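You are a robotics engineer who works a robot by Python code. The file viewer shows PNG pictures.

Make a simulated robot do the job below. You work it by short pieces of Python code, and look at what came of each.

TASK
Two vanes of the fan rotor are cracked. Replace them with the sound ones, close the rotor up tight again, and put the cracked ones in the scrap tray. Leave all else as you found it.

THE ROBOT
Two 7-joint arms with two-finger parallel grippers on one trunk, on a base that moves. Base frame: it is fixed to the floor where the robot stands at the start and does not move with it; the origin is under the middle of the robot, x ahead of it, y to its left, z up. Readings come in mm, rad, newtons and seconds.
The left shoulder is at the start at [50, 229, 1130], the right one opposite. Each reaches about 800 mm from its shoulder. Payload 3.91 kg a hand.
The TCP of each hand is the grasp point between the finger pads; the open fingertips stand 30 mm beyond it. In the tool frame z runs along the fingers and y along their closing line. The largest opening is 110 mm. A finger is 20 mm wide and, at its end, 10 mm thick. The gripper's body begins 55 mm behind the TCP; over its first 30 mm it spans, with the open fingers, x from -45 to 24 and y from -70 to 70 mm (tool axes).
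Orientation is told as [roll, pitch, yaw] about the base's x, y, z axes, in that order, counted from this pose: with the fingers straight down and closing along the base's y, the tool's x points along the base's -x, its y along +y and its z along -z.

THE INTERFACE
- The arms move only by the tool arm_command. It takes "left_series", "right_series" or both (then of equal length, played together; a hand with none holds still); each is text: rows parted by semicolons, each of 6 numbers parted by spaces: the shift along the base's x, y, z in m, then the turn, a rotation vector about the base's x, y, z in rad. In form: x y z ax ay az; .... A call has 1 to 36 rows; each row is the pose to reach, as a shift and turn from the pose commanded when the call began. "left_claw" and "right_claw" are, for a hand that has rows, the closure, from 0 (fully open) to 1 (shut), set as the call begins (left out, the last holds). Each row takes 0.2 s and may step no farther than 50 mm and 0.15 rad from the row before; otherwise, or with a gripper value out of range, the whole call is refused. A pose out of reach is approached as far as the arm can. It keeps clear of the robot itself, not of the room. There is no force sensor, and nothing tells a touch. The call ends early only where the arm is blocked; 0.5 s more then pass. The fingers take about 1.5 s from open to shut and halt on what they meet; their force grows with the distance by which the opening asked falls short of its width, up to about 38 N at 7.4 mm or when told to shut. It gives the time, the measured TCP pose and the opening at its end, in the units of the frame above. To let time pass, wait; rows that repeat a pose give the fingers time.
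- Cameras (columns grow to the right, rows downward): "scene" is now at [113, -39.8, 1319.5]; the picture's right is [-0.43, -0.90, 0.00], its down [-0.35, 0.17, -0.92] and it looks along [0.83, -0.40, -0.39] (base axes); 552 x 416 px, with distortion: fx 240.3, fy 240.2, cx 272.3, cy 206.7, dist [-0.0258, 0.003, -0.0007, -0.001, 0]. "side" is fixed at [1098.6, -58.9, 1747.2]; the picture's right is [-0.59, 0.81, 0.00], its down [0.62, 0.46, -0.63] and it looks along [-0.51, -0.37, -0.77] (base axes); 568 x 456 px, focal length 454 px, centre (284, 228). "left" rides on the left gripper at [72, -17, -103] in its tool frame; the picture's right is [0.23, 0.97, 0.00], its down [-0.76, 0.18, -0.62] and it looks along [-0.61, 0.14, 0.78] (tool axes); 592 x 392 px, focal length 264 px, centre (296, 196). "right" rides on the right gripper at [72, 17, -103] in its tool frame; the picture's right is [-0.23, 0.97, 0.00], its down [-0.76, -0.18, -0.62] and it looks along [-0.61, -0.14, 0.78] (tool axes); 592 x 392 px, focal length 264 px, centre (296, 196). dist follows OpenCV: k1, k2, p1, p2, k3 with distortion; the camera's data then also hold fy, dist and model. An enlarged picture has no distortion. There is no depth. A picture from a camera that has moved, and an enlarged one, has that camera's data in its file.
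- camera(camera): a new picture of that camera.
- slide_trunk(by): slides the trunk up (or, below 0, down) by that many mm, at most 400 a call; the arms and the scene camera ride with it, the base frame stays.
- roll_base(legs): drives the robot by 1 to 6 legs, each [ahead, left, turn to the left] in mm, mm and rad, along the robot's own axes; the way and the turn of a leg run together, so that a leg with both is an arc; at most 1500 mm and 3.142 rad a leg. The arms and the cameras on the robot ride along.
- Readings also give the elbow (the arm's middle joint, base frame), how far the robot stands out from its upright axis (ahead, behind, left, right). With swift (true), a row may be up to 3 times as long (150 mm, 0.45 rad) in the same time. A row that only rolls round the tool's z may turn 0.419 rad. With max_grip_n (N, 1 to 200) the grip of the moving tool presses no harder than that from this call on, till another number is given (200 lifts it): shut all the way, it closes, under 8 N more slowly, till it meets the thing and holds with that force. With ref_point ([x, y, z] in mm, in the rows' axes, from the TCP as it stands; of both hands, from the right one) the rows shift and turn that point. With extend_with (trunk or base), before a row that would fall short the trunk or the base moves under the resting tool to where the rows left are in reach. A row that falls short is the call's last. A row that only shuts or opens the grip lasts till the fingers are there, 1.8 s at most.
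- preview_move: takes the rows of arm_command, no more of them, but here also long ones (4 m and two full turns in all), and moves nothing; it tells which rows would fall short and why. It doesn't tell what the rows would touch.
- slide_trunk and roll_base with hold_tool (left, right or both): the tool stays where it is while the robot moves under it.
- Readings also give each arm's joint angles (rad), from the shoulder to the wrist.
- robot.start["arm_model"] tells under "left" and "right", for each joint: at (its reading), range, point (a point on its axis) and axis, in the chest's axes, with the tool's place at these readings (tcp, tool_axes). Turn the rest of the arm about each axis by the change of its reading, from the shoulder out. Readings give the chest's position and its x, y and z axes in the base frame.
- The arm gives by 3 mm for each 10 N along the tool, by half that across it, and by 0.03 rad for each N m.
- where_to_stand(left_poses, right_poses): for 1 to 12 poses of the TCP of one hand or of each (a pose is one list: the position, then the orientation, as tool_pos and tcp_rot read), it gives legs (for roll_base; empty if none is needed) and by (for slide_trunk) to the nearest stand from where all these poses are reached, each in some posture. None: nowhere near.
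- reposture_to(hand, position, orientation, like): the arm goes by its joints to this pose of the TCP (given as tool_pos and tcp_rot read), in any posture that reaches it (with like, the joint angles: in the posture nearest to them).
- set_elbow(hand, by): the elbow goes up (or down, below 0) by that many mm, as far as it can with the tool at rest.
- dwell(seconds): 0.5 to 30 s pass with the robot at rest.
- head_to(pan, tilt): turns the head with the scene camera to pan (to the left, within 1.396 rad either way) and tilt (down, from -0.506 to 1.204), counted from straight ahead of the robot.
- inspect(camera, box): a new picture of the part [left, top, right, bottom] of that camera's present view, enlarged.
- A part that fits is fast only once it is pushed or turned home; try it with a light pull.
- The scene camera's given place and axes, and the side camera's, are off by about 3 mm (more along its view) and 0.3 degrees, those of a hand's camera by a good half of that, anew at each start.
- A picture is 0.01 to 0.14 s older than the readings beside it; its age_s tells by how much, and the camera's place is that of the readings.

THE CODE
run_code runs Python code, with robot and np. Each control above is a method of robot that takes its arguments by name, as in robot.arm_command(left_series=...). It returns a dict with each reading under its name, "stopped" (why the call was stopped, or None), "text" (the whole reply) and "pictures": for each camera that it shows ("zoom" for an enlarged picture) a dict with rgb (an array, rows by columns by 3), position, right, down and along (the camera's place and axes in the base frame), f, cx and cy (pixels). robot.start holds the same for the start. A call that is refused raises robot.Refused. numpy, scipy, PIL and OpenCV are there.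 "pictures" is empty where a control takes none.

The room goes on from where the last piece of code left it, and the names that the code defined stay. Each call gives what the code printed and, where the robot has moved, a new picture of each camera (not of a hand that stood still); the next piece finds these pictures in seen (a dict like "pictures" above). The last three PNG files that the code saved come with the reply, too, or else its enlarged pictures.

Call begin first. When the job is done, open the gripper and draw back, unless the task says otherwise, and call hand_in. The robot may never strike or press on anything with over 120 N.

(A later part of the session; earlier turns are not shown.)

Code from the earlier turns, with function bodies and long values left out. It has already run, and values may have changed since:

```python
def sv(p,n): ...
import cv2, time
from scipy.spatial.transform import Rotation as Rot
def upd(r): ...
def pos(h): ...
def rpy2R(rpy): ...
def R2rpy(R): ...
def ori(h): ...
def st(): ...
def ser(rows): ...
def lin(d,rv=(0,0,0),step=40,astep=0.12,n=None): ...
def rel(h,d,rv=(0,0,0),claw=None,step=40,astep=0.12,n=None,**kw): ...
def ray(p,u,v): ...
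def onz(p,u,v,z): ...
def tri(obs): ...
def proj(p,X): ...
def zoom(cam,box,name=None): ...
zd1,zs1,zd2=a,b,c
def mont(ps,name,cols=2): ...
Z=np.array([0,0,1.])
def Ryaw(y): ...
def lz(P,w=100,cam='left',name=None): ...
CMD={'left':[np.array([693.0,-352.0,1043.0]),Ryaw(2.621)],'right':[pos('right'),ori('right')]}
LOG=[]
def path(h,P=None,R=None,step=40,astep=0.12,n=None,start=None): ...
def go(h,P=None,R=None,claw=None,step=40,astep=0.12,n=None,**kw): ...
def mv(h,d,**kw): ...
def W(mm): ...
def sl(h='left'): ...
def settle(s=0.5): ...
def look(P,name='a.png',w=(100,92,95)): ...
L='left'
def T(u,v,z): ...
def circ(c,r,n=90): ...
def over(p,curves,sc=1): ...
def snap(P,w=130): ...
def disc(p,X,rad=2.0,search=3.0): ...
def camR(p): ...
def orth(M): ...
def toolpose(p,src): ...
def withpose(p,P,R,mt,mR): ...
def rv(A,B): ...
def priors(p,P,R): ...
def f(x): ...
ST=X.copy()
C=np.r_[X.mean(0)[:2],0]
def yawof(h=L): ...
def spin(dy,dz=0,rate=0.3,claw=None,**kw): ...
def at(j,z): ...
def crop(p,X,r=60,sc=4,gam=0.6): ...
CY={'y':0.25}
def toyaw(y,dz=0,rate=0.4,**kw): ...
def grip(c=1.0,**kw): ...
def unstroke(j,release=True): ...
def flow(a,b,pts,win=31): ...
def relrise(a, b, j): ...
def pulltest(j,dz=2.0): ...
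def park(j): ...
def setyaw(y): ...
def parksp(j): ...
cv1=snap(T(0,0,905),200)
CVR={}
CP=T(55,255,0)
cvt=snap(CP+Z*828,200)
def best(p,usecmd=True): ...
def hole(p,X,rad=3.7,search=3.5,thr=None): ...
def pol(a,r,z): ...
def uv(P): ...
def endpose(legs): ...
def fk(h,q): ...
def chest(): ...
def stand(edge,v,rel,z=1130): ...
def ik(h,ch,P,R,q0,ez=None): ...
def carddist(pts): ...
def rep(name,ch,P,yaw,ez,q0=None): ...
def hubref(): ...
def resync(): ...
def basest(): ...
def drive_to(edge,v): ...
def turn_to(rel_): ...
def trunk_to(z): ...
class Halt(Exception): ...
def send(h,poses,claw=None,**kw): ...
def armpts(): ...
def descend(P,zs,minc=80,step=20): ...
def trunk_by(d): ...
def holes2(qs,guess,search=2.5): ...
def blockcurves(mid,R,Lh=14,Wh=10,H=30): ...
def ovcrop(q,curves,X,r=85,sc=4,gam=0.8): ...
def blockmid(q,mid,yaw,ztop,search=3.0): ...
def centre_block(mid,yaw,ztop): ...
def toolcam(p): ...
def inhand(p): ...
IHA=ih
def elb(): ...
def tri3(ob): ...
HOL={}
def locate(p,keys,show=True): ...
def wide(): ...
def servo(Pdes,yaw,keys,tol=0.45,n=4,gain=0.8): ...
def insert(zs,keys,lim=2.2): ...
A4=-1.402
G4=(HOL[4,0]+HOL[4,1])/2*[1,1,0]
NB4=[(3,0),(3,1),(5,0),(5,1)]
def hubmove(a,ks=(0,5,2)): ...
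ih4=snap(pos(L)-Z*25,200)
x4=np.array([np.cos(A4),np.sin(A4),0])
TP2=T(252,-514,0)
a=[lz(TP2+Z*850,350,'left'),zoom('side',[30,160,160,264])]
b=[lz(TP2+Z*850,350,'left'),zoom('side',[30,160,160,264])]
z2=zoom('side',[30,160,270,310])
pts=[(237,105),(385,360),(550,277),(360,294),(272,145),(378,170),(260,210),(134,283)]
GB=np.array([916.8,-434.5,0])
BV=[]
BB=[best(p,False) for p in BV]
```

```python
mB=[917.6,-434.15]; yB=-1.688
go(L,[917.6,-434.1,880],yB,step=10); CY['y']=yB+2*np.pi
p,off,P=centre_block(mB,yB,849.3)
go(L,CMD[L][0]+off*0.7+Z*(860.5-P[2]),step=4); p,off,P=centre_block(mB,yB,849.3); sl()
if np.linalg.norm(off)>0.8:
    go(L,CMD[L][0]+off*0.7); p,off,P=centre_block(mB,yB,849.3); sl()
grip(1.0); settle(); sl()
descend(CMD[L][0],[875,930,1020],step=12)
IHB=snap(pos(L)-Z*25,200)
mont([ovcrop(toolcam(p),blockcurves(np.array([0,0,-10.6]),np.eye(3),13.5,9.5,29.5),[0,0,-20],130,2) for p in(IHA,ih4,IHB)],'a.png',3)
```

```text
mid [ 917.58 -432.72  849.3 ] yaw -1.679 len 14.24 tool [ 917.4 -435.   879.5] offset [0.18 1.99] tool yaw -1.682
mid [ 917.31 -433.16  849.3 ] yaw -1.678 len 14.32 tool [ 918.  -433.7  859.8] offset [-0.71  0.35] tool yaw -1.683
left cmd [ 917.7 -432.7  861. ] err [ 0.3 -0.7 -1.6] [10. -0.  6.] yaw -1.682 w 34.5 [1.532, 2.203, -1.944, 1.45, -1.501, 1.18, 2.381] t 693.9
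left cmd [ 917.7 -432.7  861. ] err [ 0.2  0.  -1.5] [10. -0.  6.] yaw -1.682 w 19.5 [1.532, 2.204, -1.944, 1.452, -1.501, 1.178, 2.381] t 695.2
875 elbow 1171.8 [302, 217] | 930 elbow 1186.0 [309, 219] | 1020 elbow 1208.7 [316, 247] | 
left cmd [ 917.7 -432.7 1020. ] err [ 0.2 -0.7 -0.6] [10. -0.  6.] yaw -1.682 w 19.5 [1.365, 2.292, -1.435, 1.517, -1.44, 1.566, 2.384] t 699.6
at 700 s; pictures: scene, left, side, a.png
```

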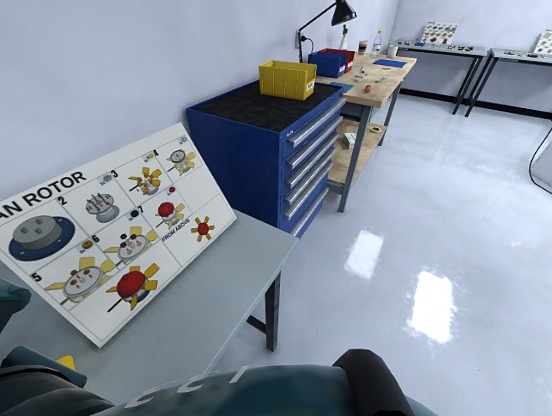

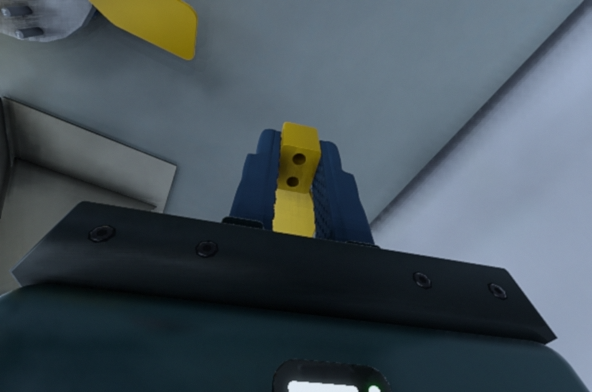

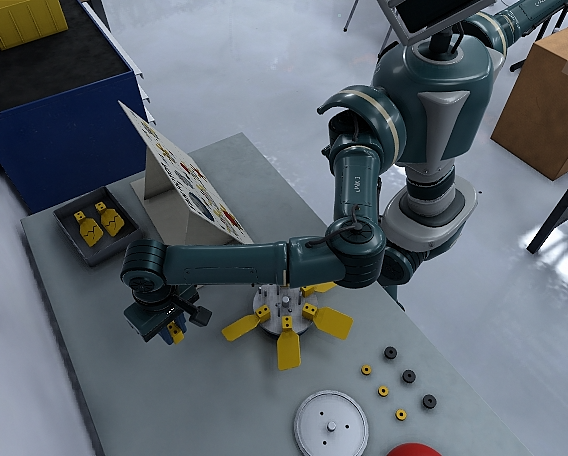

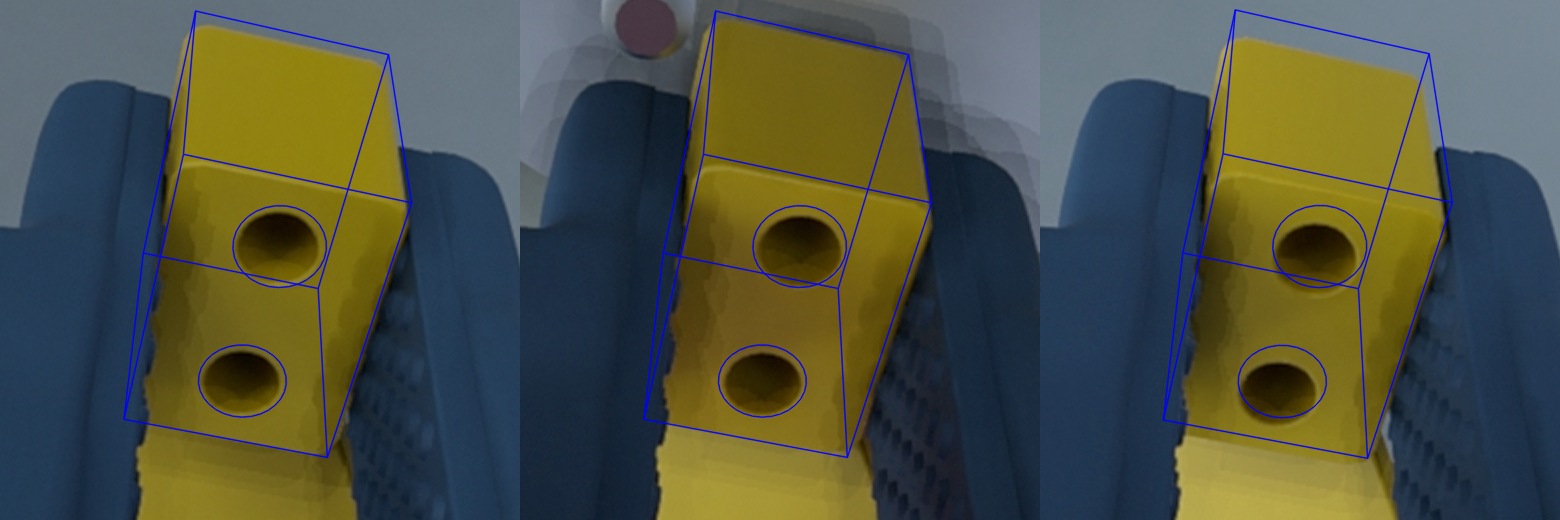

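```python
toyaw(1.5,rate=0.25); sl(); elb()
drive_to(255,10)
go(L,T(120,0,1020),step=25); sl(); elb()
turn_to(-0.45); sl(); elb()
trunk_to(1145)
go(L,T(20,120,1005),step=30); CY['y']=yawof(); toyaw(A4+0.1,rate=0.25); sl(); elb()
y4=np.array([-x4[1],x4[0],0])
R4=Rot.from_rotvec(y4*0.016).as_matrix()@Ryaw(A4)
go(L,G4+Z*1000,R4,step=20); sl()
go(L,G4+x4*16+Z*962,step=10); w5=wide(); q5=locate(w5,NB4); sv(w5,'a.png'); sl()
```

```text
left cmd [ 917.7 -432.7 1020. ] err [-0.3 -0.6  0.8] [-7. -1.  5.] yaw 1.505 w 19.5 [1.454, 2.292, -1.424, 1.517, -1.492, 1.628, -0.712] t 703.2
  elbow [-30. 144.] 1190.7
edge 253 v 9 rel -1.311 chest z 1165 hands [202. 124.] 1019.3 [-891. -324.] 1206.6 [295.0, 295.0, 754.0, 557.0]
left cmd [ 804.5 -395.2 1020. ] err [-1.9 -0.  -1.6] [-7.  0. -0.] yaw 1.509 w 19.5 [1.421, 2.222, -1.37, 1.948, -1.456, 1.607, -0.206] t 707.3
  elbow [-48. 248.] 1194.8
edge 252 v 7 rel -0.444 chest z 1162 hands [-86. 464.] 1019.7 [-493. -513.] 1206.1 [295.0, 295.0, 642.0, 557.0]
left cmd [ 784.5  112.2 1019.7] err [0. 0. 0.] [-3. -5.  0.] yaw 2.374 w 19.5 [1.421, 2.22, -1.368, 1.946, -1.456, 1.607, -0.206] t 710.3
  elbow [-388.  500.] 1190.2
edge 252 v 7 rel -0.444 chest z 1147 hands [-86. 466.] 1001.7 [-494. -512.] 1191.2 [295.0, 295.0, 642.0, 557.0]
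left cmd [ 755.8 -246.7 1005. ] err [-0.5 -0.8  0.1] [8. 5. 2.] yaw -1.3 w 19.5 [1.442, 1.168, -1.241, 1.941, -1.538, 1.794, -2.847] t 718.3
  elbow [-100.  384.] 1127.8
left cmd [ 702.5 -407.5 1000. ] err [-0.5 -2.6  1.4] [ 7.  0. -5.] yaw -1.407 w 19.5 [1.52, 0.634, -1.36, 1.6, -1.6, 1.775, -2.765] t 720.6
n 4 res [ 0.    0.   -0.01  0.16 -0.01 -0.1   0.03 -0.01] tool [ 706.1  -423.7   963.15] -cmd [ 0.92 -0.39  1.15] rot [ 6. -2. -1.]
left cmd [ 705.2 -423.3  962. ] err [-1.1  0.8  0.8] [ 7. -2. -3.] yaw -1.405 w 19.5 [1.461, 0.6, -1.393, 1.546, -1.658, 1.705, -2.791] t 722.6
at 723 s; pictures: scene, right, left, side, a.png
```

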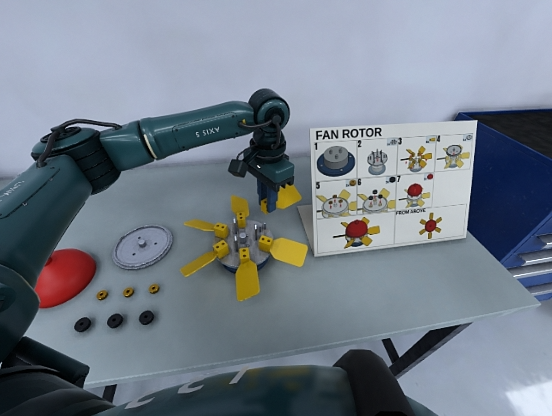

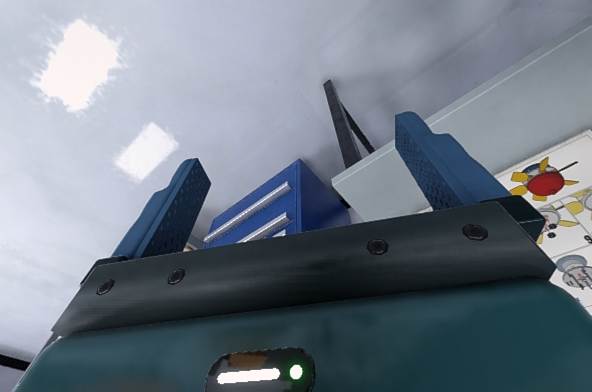

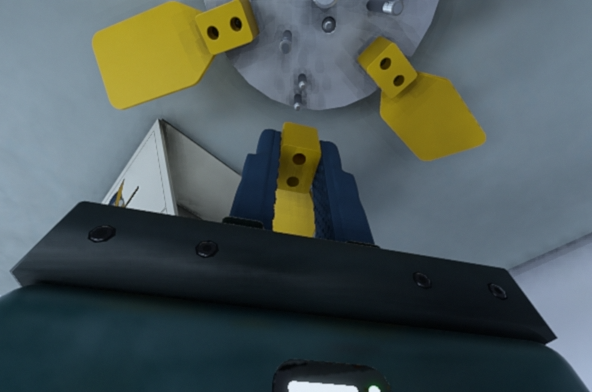

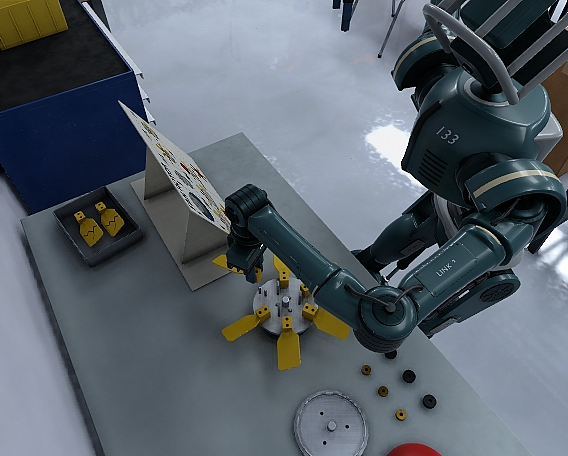

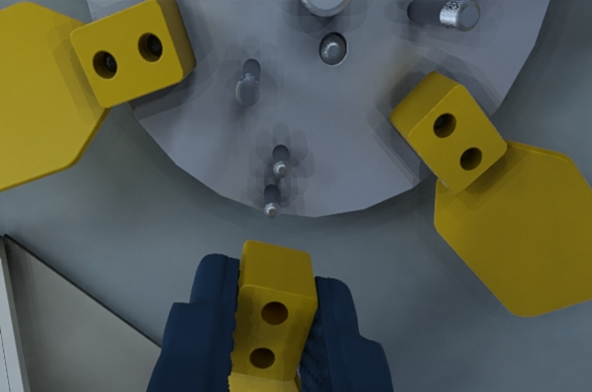

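```python
pins=[onz(q5,u,v,887) for u,v in((281,171),(271,211))]; print([(x-C).round(2) for x in pins]); PM=(pins[0]+pins[1])/2*[1,1,0]
PD4=PM-0.9*x4+0.25*y4; print(PD4)
go(L,PD4+Z*960+[-0.5,0.4,0],step=8); go(L,PD4+Z*935+[-0.5,0.4,0],step=6)
q=servo(PD4+Z*935,A4,NB4,n=5,gain=0.7)
o1=look(G4+Z*890,None,w=(200,92,95))
h0=hubref()
ok=insert([929,926,923,919,914,910,907,904.5],NB4,lim=3.0); print(ok,hubmove(h0,(0,5)))
o=look(G4+Z*890,None,w=(200,92,95)); mont(o1+o,'a.png',3)
```

```text
[array([  8.27, -50.33, 887.  ]), array([ 10.37, -63.82, 887.  ])]
[ 702.35632948 -407.04252603    0.        ]
n 4 res [-0.04 -0.04 -0.    0.16 -0.05 -0.07  0.08  0.01] tool [ 700.99 -408.03  935.66] -cmd [-0.86 -1.39  0.66] rot [ 4.  0. -3.]
   e [ 1.36  0.99 -0.66] eyaw 0.003
n 4 res [-0.01 -0.05 -0.01  0.17 -0.03 -0.08  0.03  0.01] tool [ 701.83 -406.77  933.97] -cmd [-0.98 -0.82 -0.56] rot [ 6. -1. -4.]
   e [ 0.52 -0.27  1.03] eyaw 0.002
n 4 res [-0.01 -0.03 -0.01  0.17 -0.02 -0.08  0.03  0.  ] tool [ 701.83 -406.75  934.96] -cmd [-1.34 -0.62 -0.3 ] rot [ 5. -1. -5.]
   e [ 0.53 -0.29  0.04] eyaw 0.002
n 4 res [-0.01 -0.03 -0.01  0.17 -0.03 -0.07  0.06  0.01] tool [ 702.6  -406.57  935.89] -cmd [-0.94 -0.23  0.6 ] rot [ 6. -1.  2.]
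   e [-0.24 -0.47 -0.89] eyaw -0.007
n 4 res [ 0.    0.   -0.03  0.17 -0.02 -0.1   0.05 -0.01] tool [ 702.05 -407.57  935.82] -cmd [-1.32 -0.9   1.15] rot [ 7. -1. -3.]
   e [ 0.3   0.53 -0.82] eyaw 0.003
n 4 res [-0.01 -0.05 -0.    0.18 -0.04 -0.06  0.04  0.  ] tool [ 702.23 -407.4   930.47] -cmd [-1.36 -1.1   1.47] rot [ 6. -0. -4.]
n 4 res [-0.01 -0.02 -0.    0.2  -0.03 -0.09  0.05  0.  ] tool [ 702.9  -407.69  928.32] -cmd [-0.69 -1.4   2.32] rot [ 7. -1. -5.]
n 4 res [ 0.04 -0.19 -0.01 -0.01 -0.05  0.03  0.01  0.16] tool [ 702.45 -406.91  927.02] -cmd [-1.13 -0.62  4.02] rot [ 9. -1. -7.]
held up at 923 4.0230059810651255
False [[0.3, -1.2], [-0.0, -0.2]]
at 734 s; pictures: scene, left, side, a.png
```

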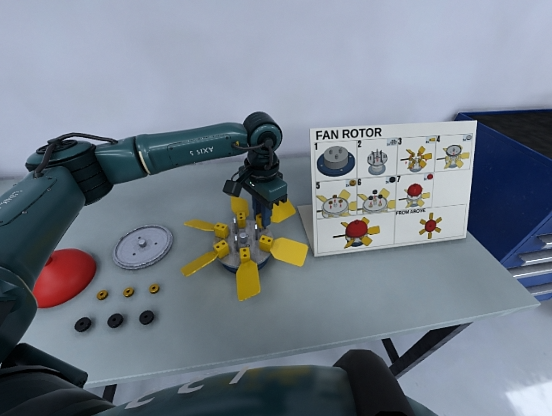

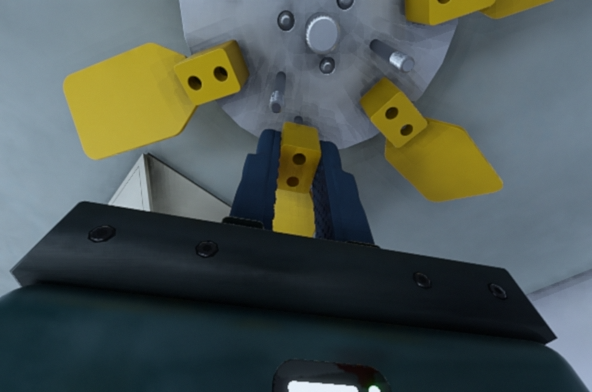

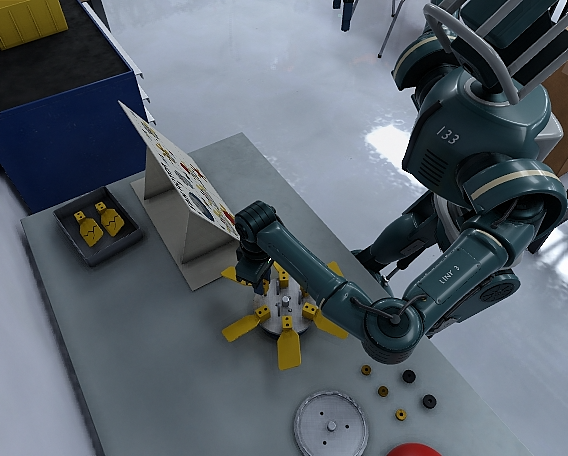

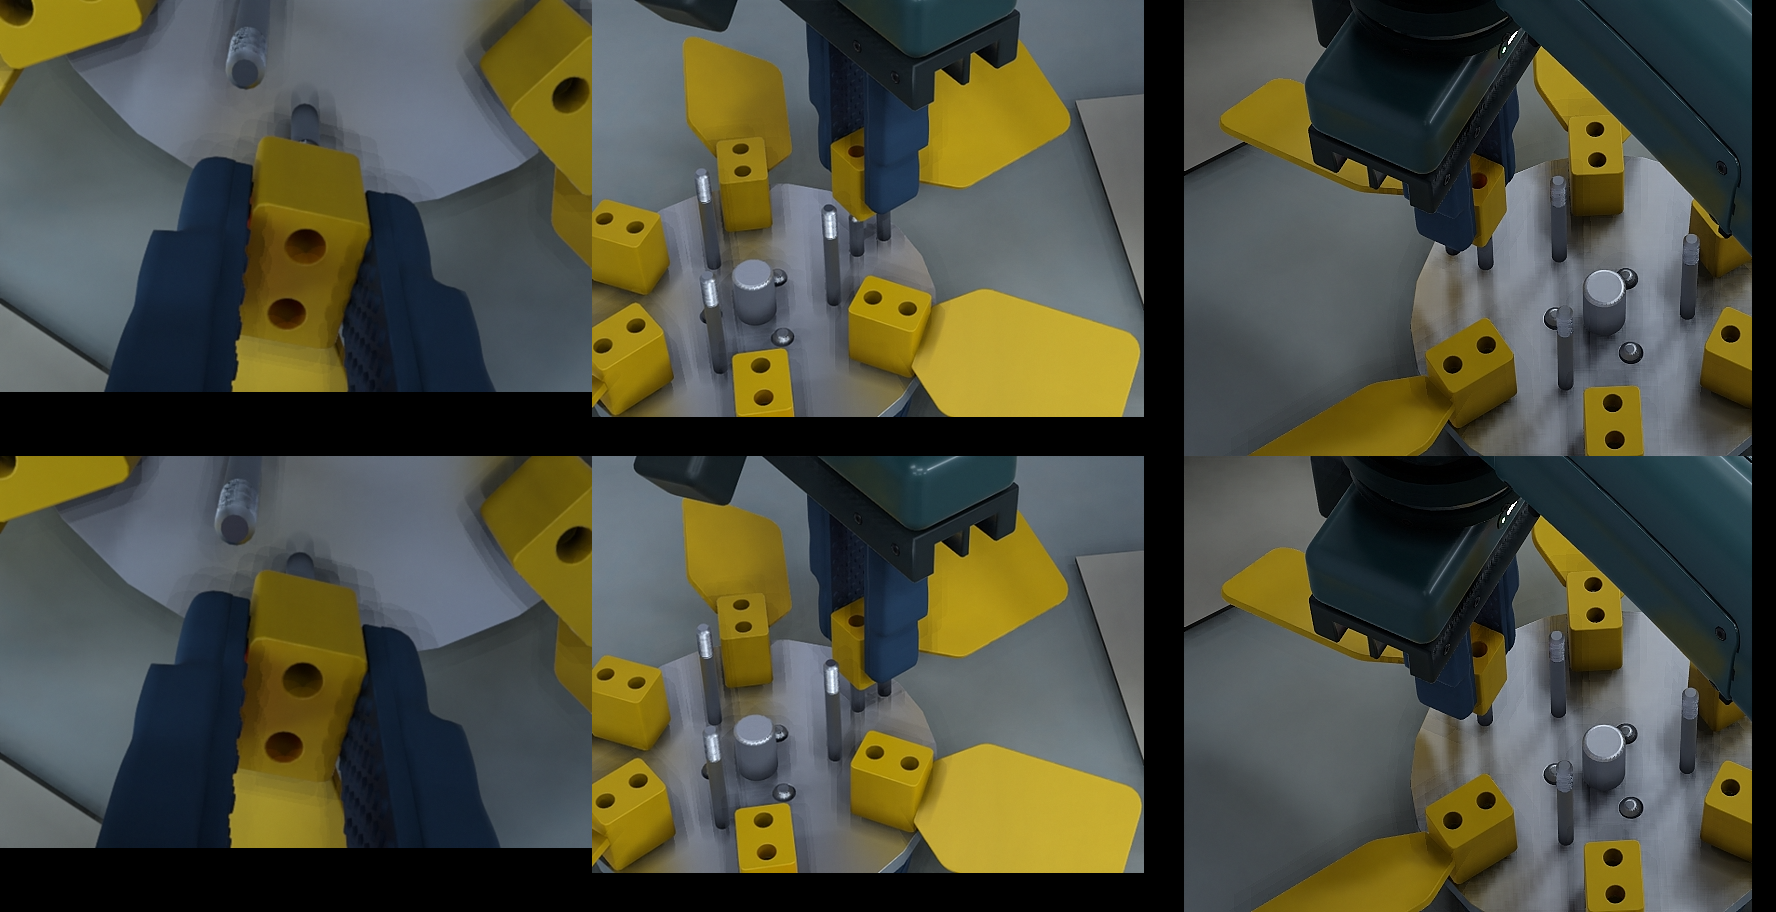

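```python
go(L,np.r_[CMD[L][0][:2],927.5],step=1.5); p=wide(); locate(p,NB4)
mv(L,[-0.3,0.9,0]); p=wide(); locate(p,NB4)
ok=insert([925,923,920,916,912,908,905],NB4,lim=3.6); print(ok,hubmove(h0,(0,5)))
o=look(G4+Z*890,None,w=(200,92,95)); mont(o,'a.png',3)
```

```text
n 4 res [ 0.04 -0.19  0.01 -0.02 -0.05  0.06 -0.03  0.11] tool [ 703.16 -407.1   928.39] -cmd [-0.42 -0.8   0.89] rot [  6.  -2. -12.]
n 4 res [ 0.03 -0.2  -0.01 -0.02 -0.05  0.06  0.02  0.14] tool [ 702.34 -406.5   928.25] -cmd [-0.95 -1.11  0.75] rot [  6.  -2. -11.]
n 4 res [ 0.03 -0.18 -0.01 -0.04 -0.05  0.05  0.03  0.15] tool [ 702.28 -406.49  924.45] -cmd [-1.01 -1.09 -0.55] rot [  6.  -1. -11.]
n 4 res [ 0.05 -0.2  -0.01 -0.03 -0.05  0.04  0.    0.15] tool [ 702.26 -406.45  923.36] -cmd [-1.03 -1.06  0.36] rot [  6.  -2. -11.]
n 4 res [ 0.05 -0.2  -0.03 -0.03 -0.04  0.04  0.01  0.16] tool [ 702.17 -406.47  920.06] -cmd [-1.12 -1.07  0.06] rot [  7.  -2. -11.]
n 4 res [ 0.02 -0.2   0.   -0.03 -0.06  0.07  0.02  0.14] tool [ 702.45 -406.44  916.93] -cmd [-0.83 -1.04  0.93] rot [  8.   0. -11.]
n 4 res [ 0.03 -0.17 -0.01 -0.   -0.07  0.04  0.03  0.12] tool [ 702.11 -406.42  912.1 ] -cmd [-1.17 -1.02  0.1 ] rot [ 8. -2. -6.]
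n 4 res [ 0.03 -0.17 -0.01  0.05 -0.06 -0.    0.03  0.11] tool [ 702.13 -406.32  908.63] -cmd [-1.16 -0.93  0.63] rot [ 7. -1. -5.]
n 4 res [ 0.03 -0.16 -0.01  0.02 -0.07  0.01  0.05  0.1 ] tool [ 702.1  -406.26  906.58] -cmd [-1.18 -0.86  1.58] rot [ 4. -2. -5.]
True [[-0.4, -0.7], [-0.5, -0.4]]
at 745 s; pictures: scene, left, side, a.png
```

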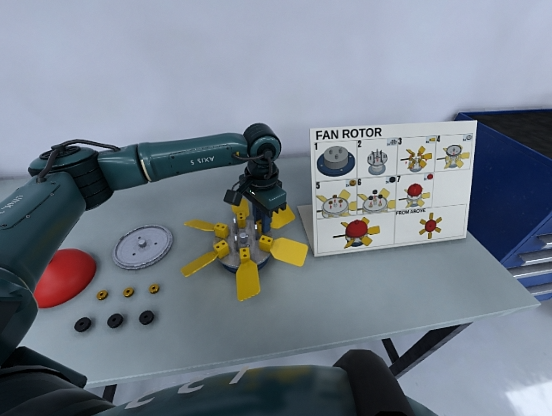

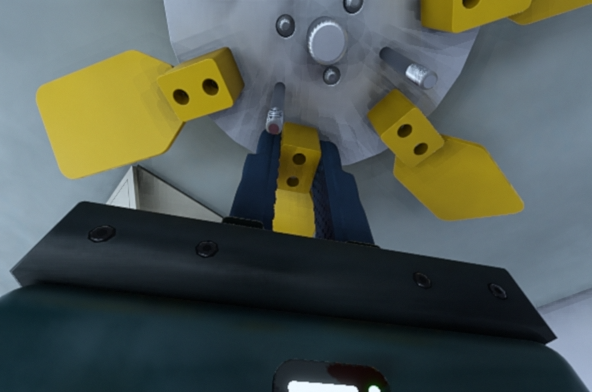

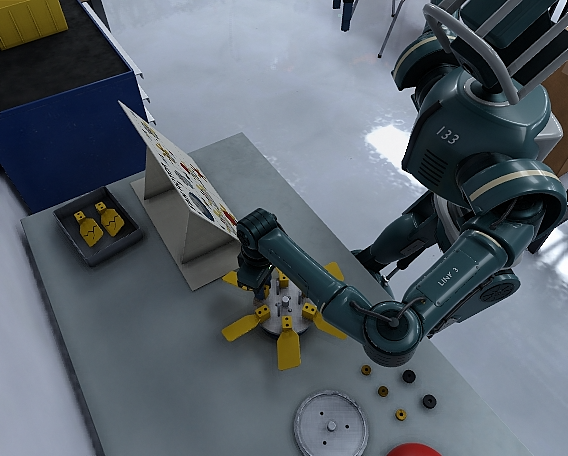

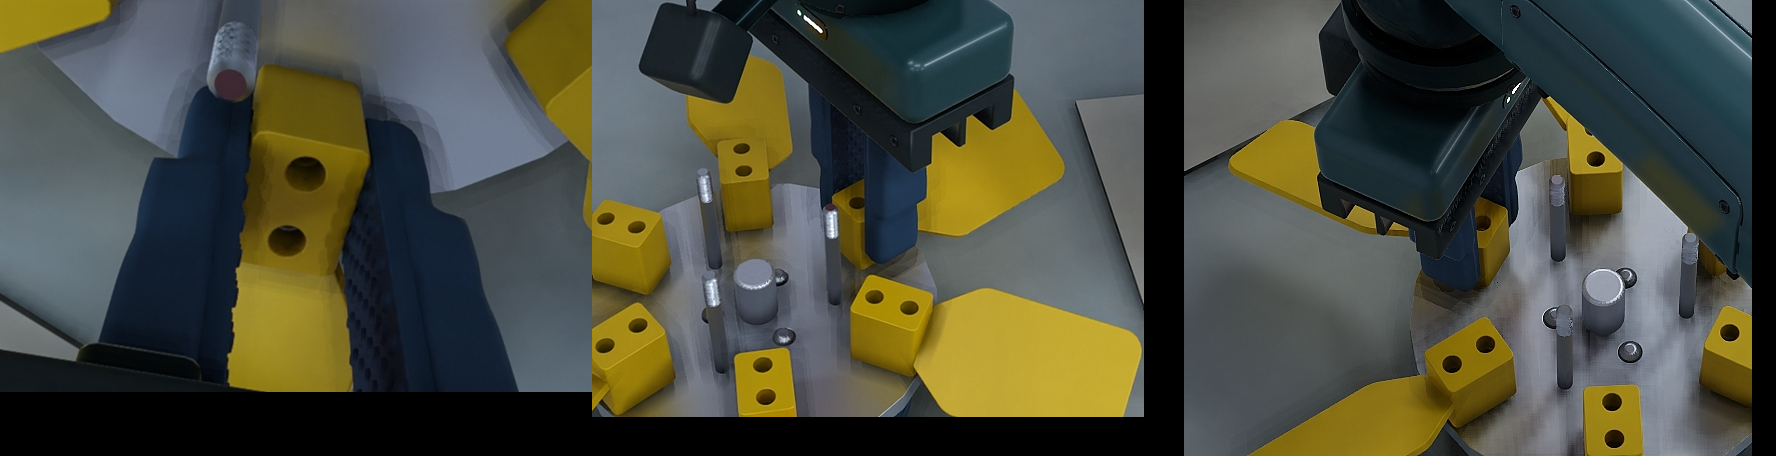

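```python
insert([903.5,902.5],NB4,lim=6); go(L,np.r_[CMD[L][0][:2],905]); grip(W(33)); settle()
go(L,np.r_[CMD[L][0][:2],950],step=6); go(L,np.r_[CMD[L][0][:2],1010],step=15)
go(L,T(10,30,1020),Ryaw(A4+0.1),step=25); CY['y']=A4+0.1; toyaw(0.0,rate=0.25)
turn_to(0); drive_to(254,-100); upd(robot.head_to(pan=0.0,tilt=0.72))
go(L,T(0,0,1000),0.158,claw=W(110),step=30); CY['y']=0.158
HV2=[]
for y in (-0.7,0.158,1.4,2.6,3.8):
    toyaw(y,rate=0.3); HV2.append(snap(T(0,0,900),280)); sl()
mont(HV2+[lz(T(0,0,890),130,'scene')],'a.png',3)
```

```text
n 4 res [ 0.01 -0.14 -0.    0.09 -0.04 -0.02  0.04  0.07] tool [ 701.93 -406.15  906.52] -cmd [-1.35 -0.75  3.02] rot [ 2. -3. -5.]
n 4 res [ 0.   -0.12 -0.    0.13 -0.04 -0.03  0.05  0.04] tool [ 701.87 -406.09  906.42] -cmd [-1.42 -0.69  3.92] rot [ 1. -3. -4.]
edge 251 v 10 rel 0.010 chest z 1145 hands [-51. 245.] 1020.1 [-263. -462.] 1190.4 [498.0, 295.0, 528.0, 557.0]
edge 256 v -102 rel 0.005 chest z 1145 hands [-54. 133.] 1020.3 [-268. -573.] 1189.7 [498.0, 295.0, 528.0, 557.0]
left cmd [ 692.9 -350.9 1000. ] err [-0.3  1.5 -0.5] [6. 8. 3.] yaw -0.697 w 109.6 [1.536, 0.459, -1.377, 1.539, -1.602, 1.756, -2.393] t 762.9
left cmd [ 692.9 -350.9 1000. ] err [-0.   0.2 -0.9] [ 0. 12. -2.] yaw 0.156 w 109.6 [1.525, 0.463, -1.367, 1.541, -1.606, 1.756, -1.543] t 764.4
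left cmd [ 692.9 -350.9 1000. ] err [ 1.7 -0.   0.2] [-12.   7.  -1.] yaw 1.399 w 109.6 [1.511, 0.464, -1.347, 1.548, -1.621, 1.756, -0.298] t 766.4
left cmd [ 692.9 -350.9 1000. ] err [-0.   1.8 -0.2] [-3. -4. -4.] yaw 2.596 w 109.6 [1.499, 0.461, -1.33, 1.555, -1.642, 1.775, 0.906] t 768.2
left cmd [ 692.9 -350.9 1000. ] err [ 1.2  1.7 -0.3] [ 5. -9. -1.] yaw -2.484 w 109.6 [1.515, 0.456, -1.337, 1.548, -1.637, 1.784, 2.108] t 770.0
at 770 s; pictures: scene, right, left, side, a.png
```

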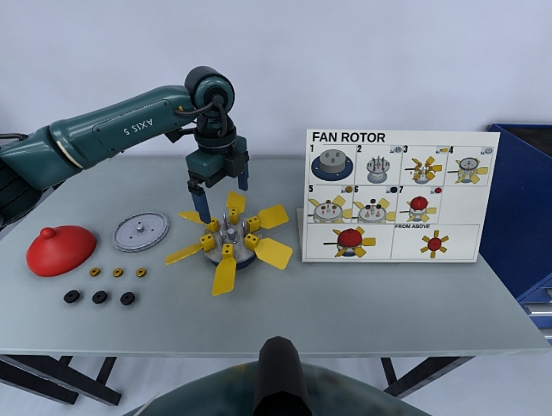

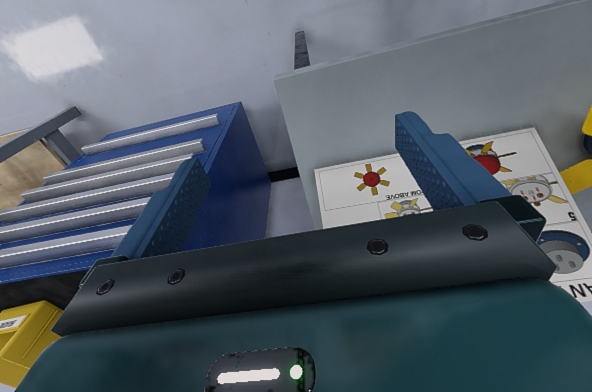

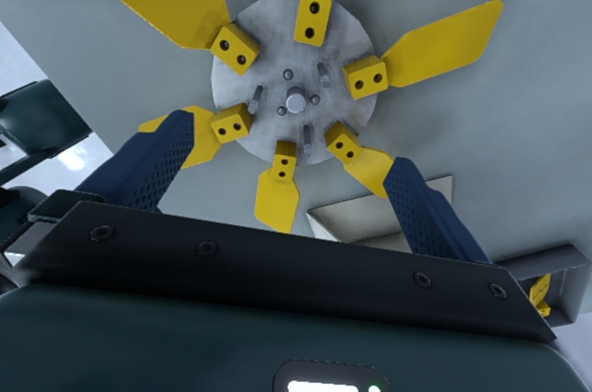

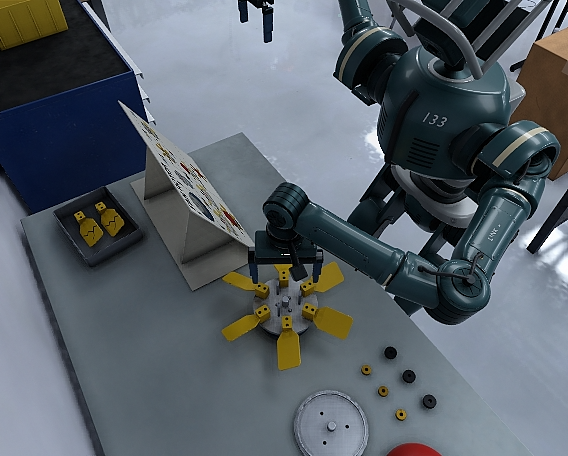

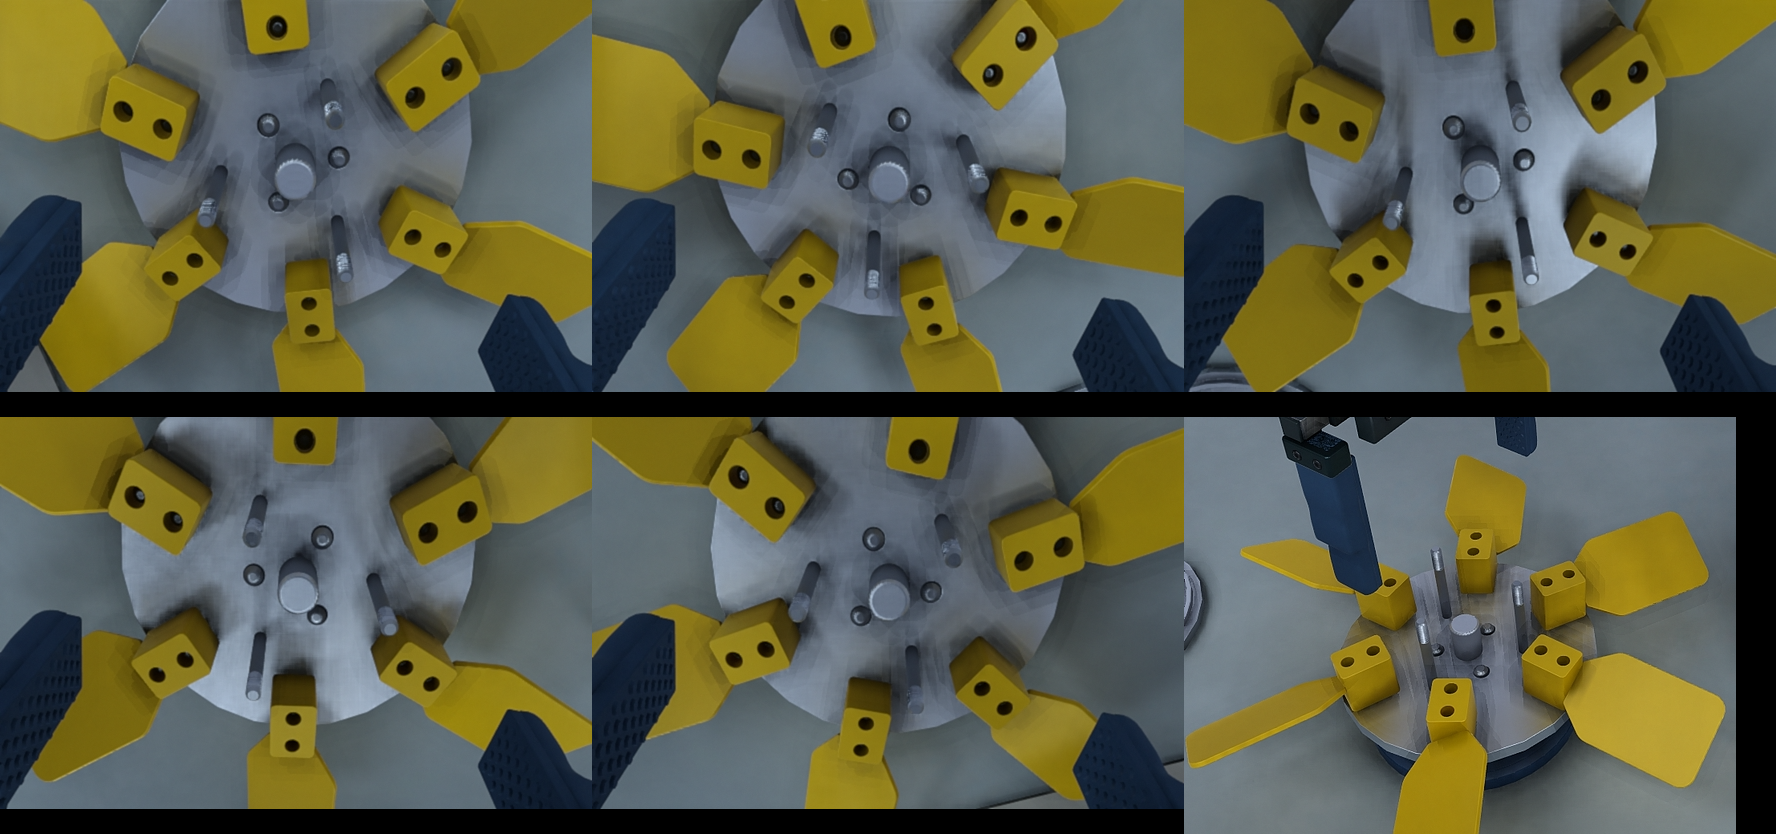

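```python
HB2=[best(p,False) for p in HV2]
for k in range(6):
    row=[]
    for i in (0,1):
        ob=[(q,*hole(q,HOL[k,i],search=2)[0]) for q in HB2 if hole(q,HOL[k,i],search=2) and 3<hole(q,HOL[k,i],search=2)[1]<4.6]
        x=tri3(ob); row.append(((x-HOL[k,i]).round(2).tolist(),len(ob)))
    print(k,row)
def rebias(n):
    E=LOG[-n:]; 
    return np.mean([e[2] for e in E],0)
yy=np.array([-np.sin(3.8),np.cos(3.8),0]); xx=np.array([np.cos(3.8),np.sin(3.8),0])
CMD[L]=[CMD[L][0]+[0.5,1.0,-0.3],Rot.from_rotvec(yy*0.010+xx*0.0016).as_matrix()@CMD[L][1]]
go(L,T(0,0,985),3.8)
SV=[]
for y in (3.8,2.2,0.158):
    toyaw(y,rate=0.3); SV.append(snap(T(0,0,920),170)); sl()
mont([np.ascontiguousarray(over(best(p),[circ(s_,2.0,20) for s_ in ST])) for p in SV],'a.png',3)
```

```text
0 [([0.24, 0.19, -1.02], 5), ([0.61, 0.56, -2.0], 4)]
1 [([0.22, 0.17, -1.1], 5), ([-0.08, 0.36, -1.59], 5)]
2 [([0.01, -0.01, -1.16], 5), ([0.2, 0.09, -1.05], 4)]
3 [([0.08, -0.2, -1.01], 5), ([-0.31, -0.15, -1.86], 4)]
4 [([0.07, -0.24, -0.89], 5), ([-0.03, -0.66, -1.5], 4)]
5 [([0.33, -0.11, -1.01], 5), ([0.23, -0.09, -1.04], 4)]
left cmd [ 692.9 -350.9  985. ] err [-1.2 -0.8  0. ] [-1.  3. -2.] yaw -2.485 w 109.6 [1.487, 0.457, -1.346, 1.552, -1.648, 1.758, 2.107] t 771.0
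left cmd [ 692.9 -350.9  985. ] err [-0.7 -2.   0. ] [ 1. -2. -1.] yaw 2.199 w 109.6 [1.508, 0.457, -1.375, 1.55, -1.632, 1.74, 0.511] t 773.1
left cmd [ 692.9 -350.9  985. ] err [-0.5 -1.2 -1. ] [-4. -3. -3.] yaw 0.155 w 109.6 [1.525, 0.466, -1.4, 1.557, -1.616, 1.719, -1.531] t 775.4
at 775 s; pictures: scene, left, side, a.png
```

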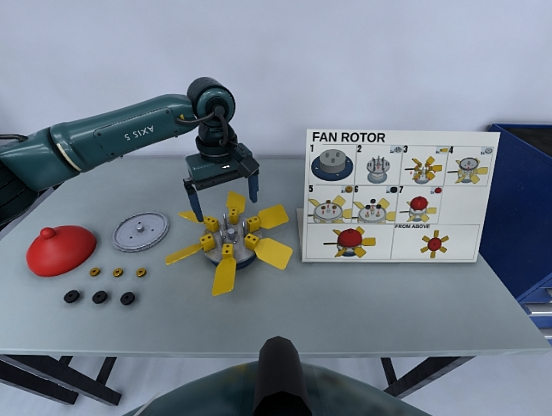

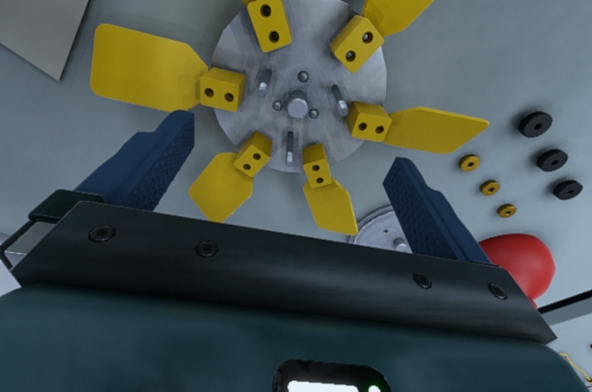

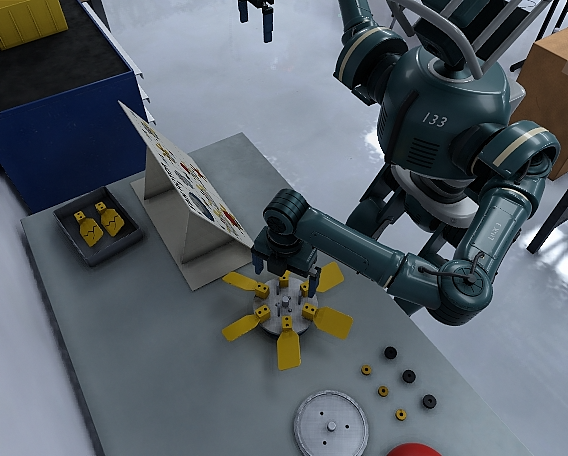

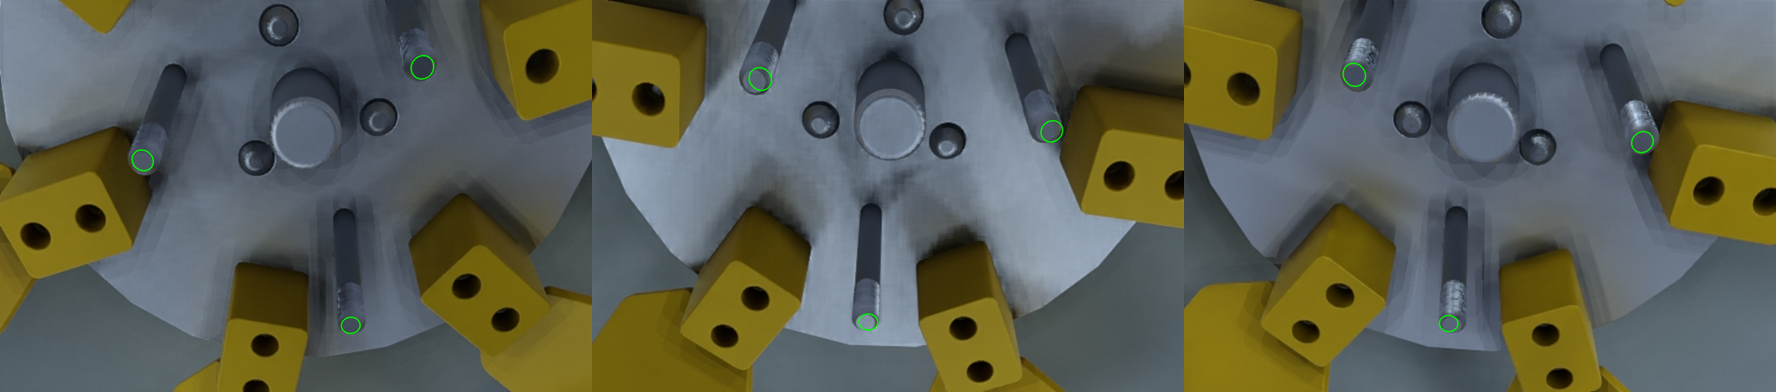

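```python
CMD[L][0]=CMD[L][0]+[-0.5,-1.0,0]
go(L,T(0,0,1000),0.158,claw=W(26)); go(L,CP+Z*1000,step=35); go(L,CP+Z*885,step=20)
def darkhole(p,X,rad=3.5,search=3.5):
    c=proj(p,X); z=(np.array(X)-p['position'])@p['along']; s=p['f']/z
    g=cv2.GaussianBlur(p['rgb'].astype(np.float32).mean(2),(0,0),0.7); Hh,Ww=g.shape; yy,xx=np.mgrid[:Hh,:Ww]
    gb=cv2.GaussianBlur(g,(0,0),s*rad*0.5); m=(xx-c[0])**2+(yy-c[1])**2<(search*s)**2
    y0,x0=np.unravel_index(np.argmin(np.where(m,gb,1e9)),g.shape); m2=(xx-x0)**2+(yy-y0)**2<(rad*1.8*s)**2
    th=np.percentile(g[m2],80)*0.82; n,lab=cv2.connectedComponents(((g<th)&m2).astype(np.uint8))
    cs,_=cv2.findContours((lab==lab[y0,x0]).astype(np.uint8),cv2.RETR_EXTERNAL,cv2.CHAIN_APPROX_NONE)
    (ex,ey),(a,b),an=cv2.fitEllipse(max(cs,key=len)); return np.array([ex+.5,ey+.5]),(max(a,b)+1)/s/2
def coverpose(q,c0,ztop):
    X=[]
    for j in (1,2):
        h=darkhole(q,np.r_[(c0+ST[j]-C)[:2],ztop]); X.append(onz(q,*h[0],ztop))
    d=X[1]-X[0]; yaw=np.arctan2(d[1],d[0])-np.pi/2; c=(X[0]+X[1])/2+15.55*np.array([np.cos(yaw),np.sin(yaw),0])
    P,R=q['tool']; ax=P+R[:,2]*(P[2]-ztop-5)
    print('cover',c.round(2),'yaw %.3f len %.2f'%(yaw,np.linalg.norm(d)),'tool',P.round(1),'%.3f'%R2rpy(R)[2],'off',(c-ax)[:2].round(2)); return (c-ax)*[1,1,0],yaw
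p=snap(CP+Z*828,200); off,yw=coverpose(best(p),CP,826.3)
go(L,CMD[L][0]+off*0.7+Z*(858.5-885),step=5); p2=snap(CP+Z*828,200); off,yw=coverpose(best(p2),CP,826.3); sl()
coverpose(best(cvt),CP,826.3); coverpose(best(cv1),C,901)
mont([p,p2,cvt,cv1],'a.png')
```

```text
cover [ 838.41 -134.46  826.3 ] yaw 0.167 len 54.08 tool [ 838.8 -133.3  884.5] 0.155 off [-0.5  -1.02]
cover [ 838.59 -133.22  826.3 ] yaw 0.167 len 54.07 tool [ 838.5 -134.4  858.2] 0.156 off [-0.02  1.24]
left cmd [ 837.8 -134.9  858.5] err [ 0.9  1.1 -0.4] [-4. -3. -3.] yaw 0.155 w 25.8 [1.299, 0.834, -1.417, 1.218, -1.724, 1.457, -2.236] t 782.7
cover [ 839.4  -132.44  826.3 ] yaw 0.183 len 53.25 tool [ 837.4 -134.4  859. ] 0.160 off [2.03 2.04]
cover [ 694.6  -350.88  901.  ] yaw 0.132 len 47.19 tool [ 692.  -350.9  932.4] 0.160 off [2.63 0.14]
at 783 s; pictures: scene, left, side, a.png
```

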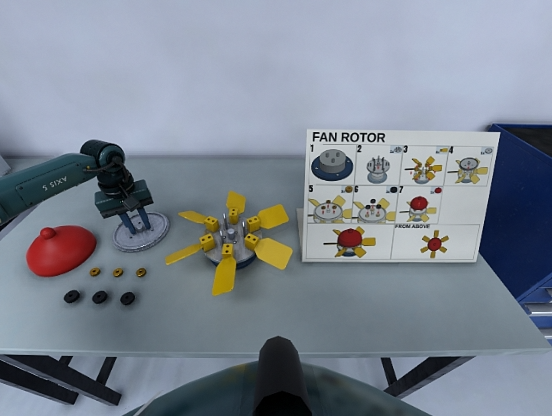

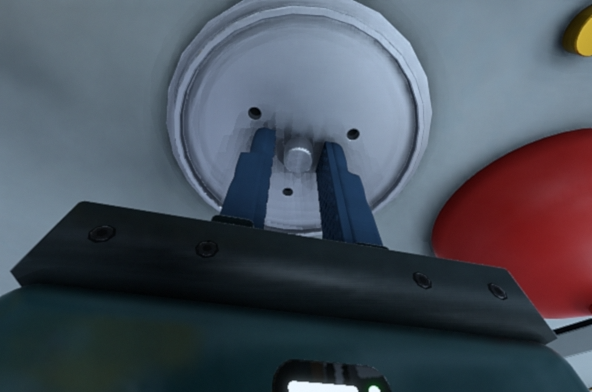

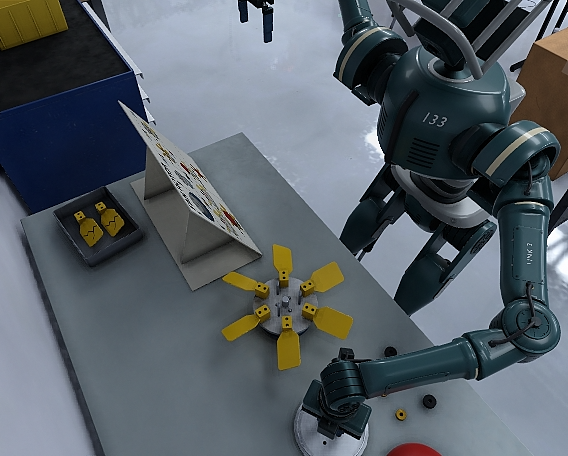

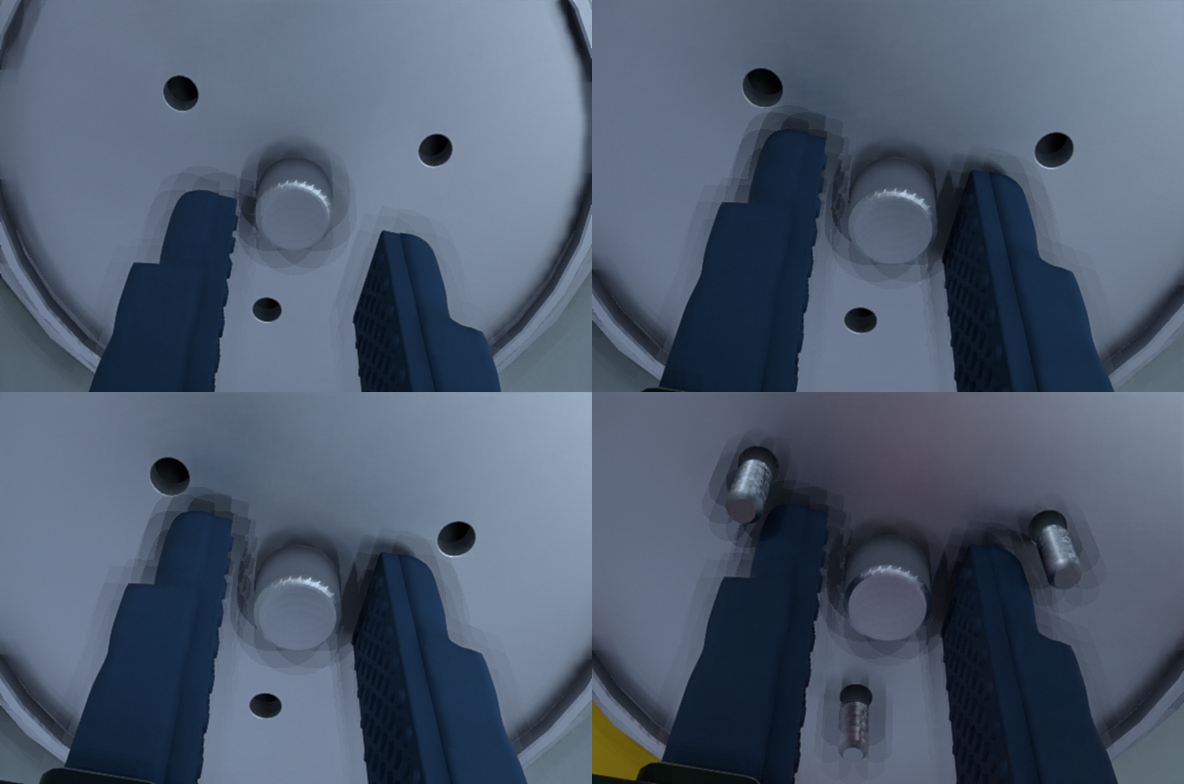

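```python
mv(L,[0,0.8,0]); grip(1.0); settle(); mv(L,[0,0,1.5],step=1); pg=snap(CP+Z*828,200); sl()
def coverinhand(p,zt=-32.0):
    q=toolcam(p); X=[]
    for y in(-26.9,26.9):
        h=darkhole(q,[-15.55,y,zt]); X.append(onz(q,*h[0],zt)); 
    d=X[1]-X[0]; yaw=np.arctan2(d[1],d[0])-np.pi/2; c=(X[0]+X[1])/2+15.55*np.array([np.cos(yaw),np.sin(yaw),0])
    print('in hand: centre',c.round(2),'yaw %.3f len %.2f'%(yaw,np.linalg.norm(d))); return c,yaw
cin,yin=coverinhand(pg); coverinhand(CVR[955])
go(L,CP+Z*880,step=8); go(L,CP+Z*995,step=20); go(L,T(0,0,995),step=25); go(L,T(0,0,970),step=10)
pc=snap(T(0,0,938),200); sl()
mont([ovcrop(toolcam(p),[circ([x,y,-32],3.5,30)+cin*[1,1,0] for x,y in((-15.55,26.9),(-15.55,-26.9),(31.1,0))],[0,0,-32],200,1.5) for p in(pg,pc)],'a.png')
```

```text
left cmd [ 837.8 -134.1  860. ] err [ 0.4 -0.9 -2.3] [-4. -3. -3.] yaw 0.155 w 15.0 [1.3, 0.838, -1.417, 1.223, -1.724, 1.459, -2.234] t 785.1
in hand: centre [  0.85   0.14 -32.  ] yaw 0.011 len 54.14
in hand: centre [  1.13   0.09 -32.  ] yaw 0.008 len 53.90
left cmd [ 692.9 -350.9  970. ] err [ 0.7  1.1 -0.4] [-4. -3. -3.] yaw 0.155 w 15.0 [1.497, 0.475, -1.405, 1.564, -1.639, 1.7, -1.534] t 791.9
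at 792 s; pictures: scene, left, side, a.png
```

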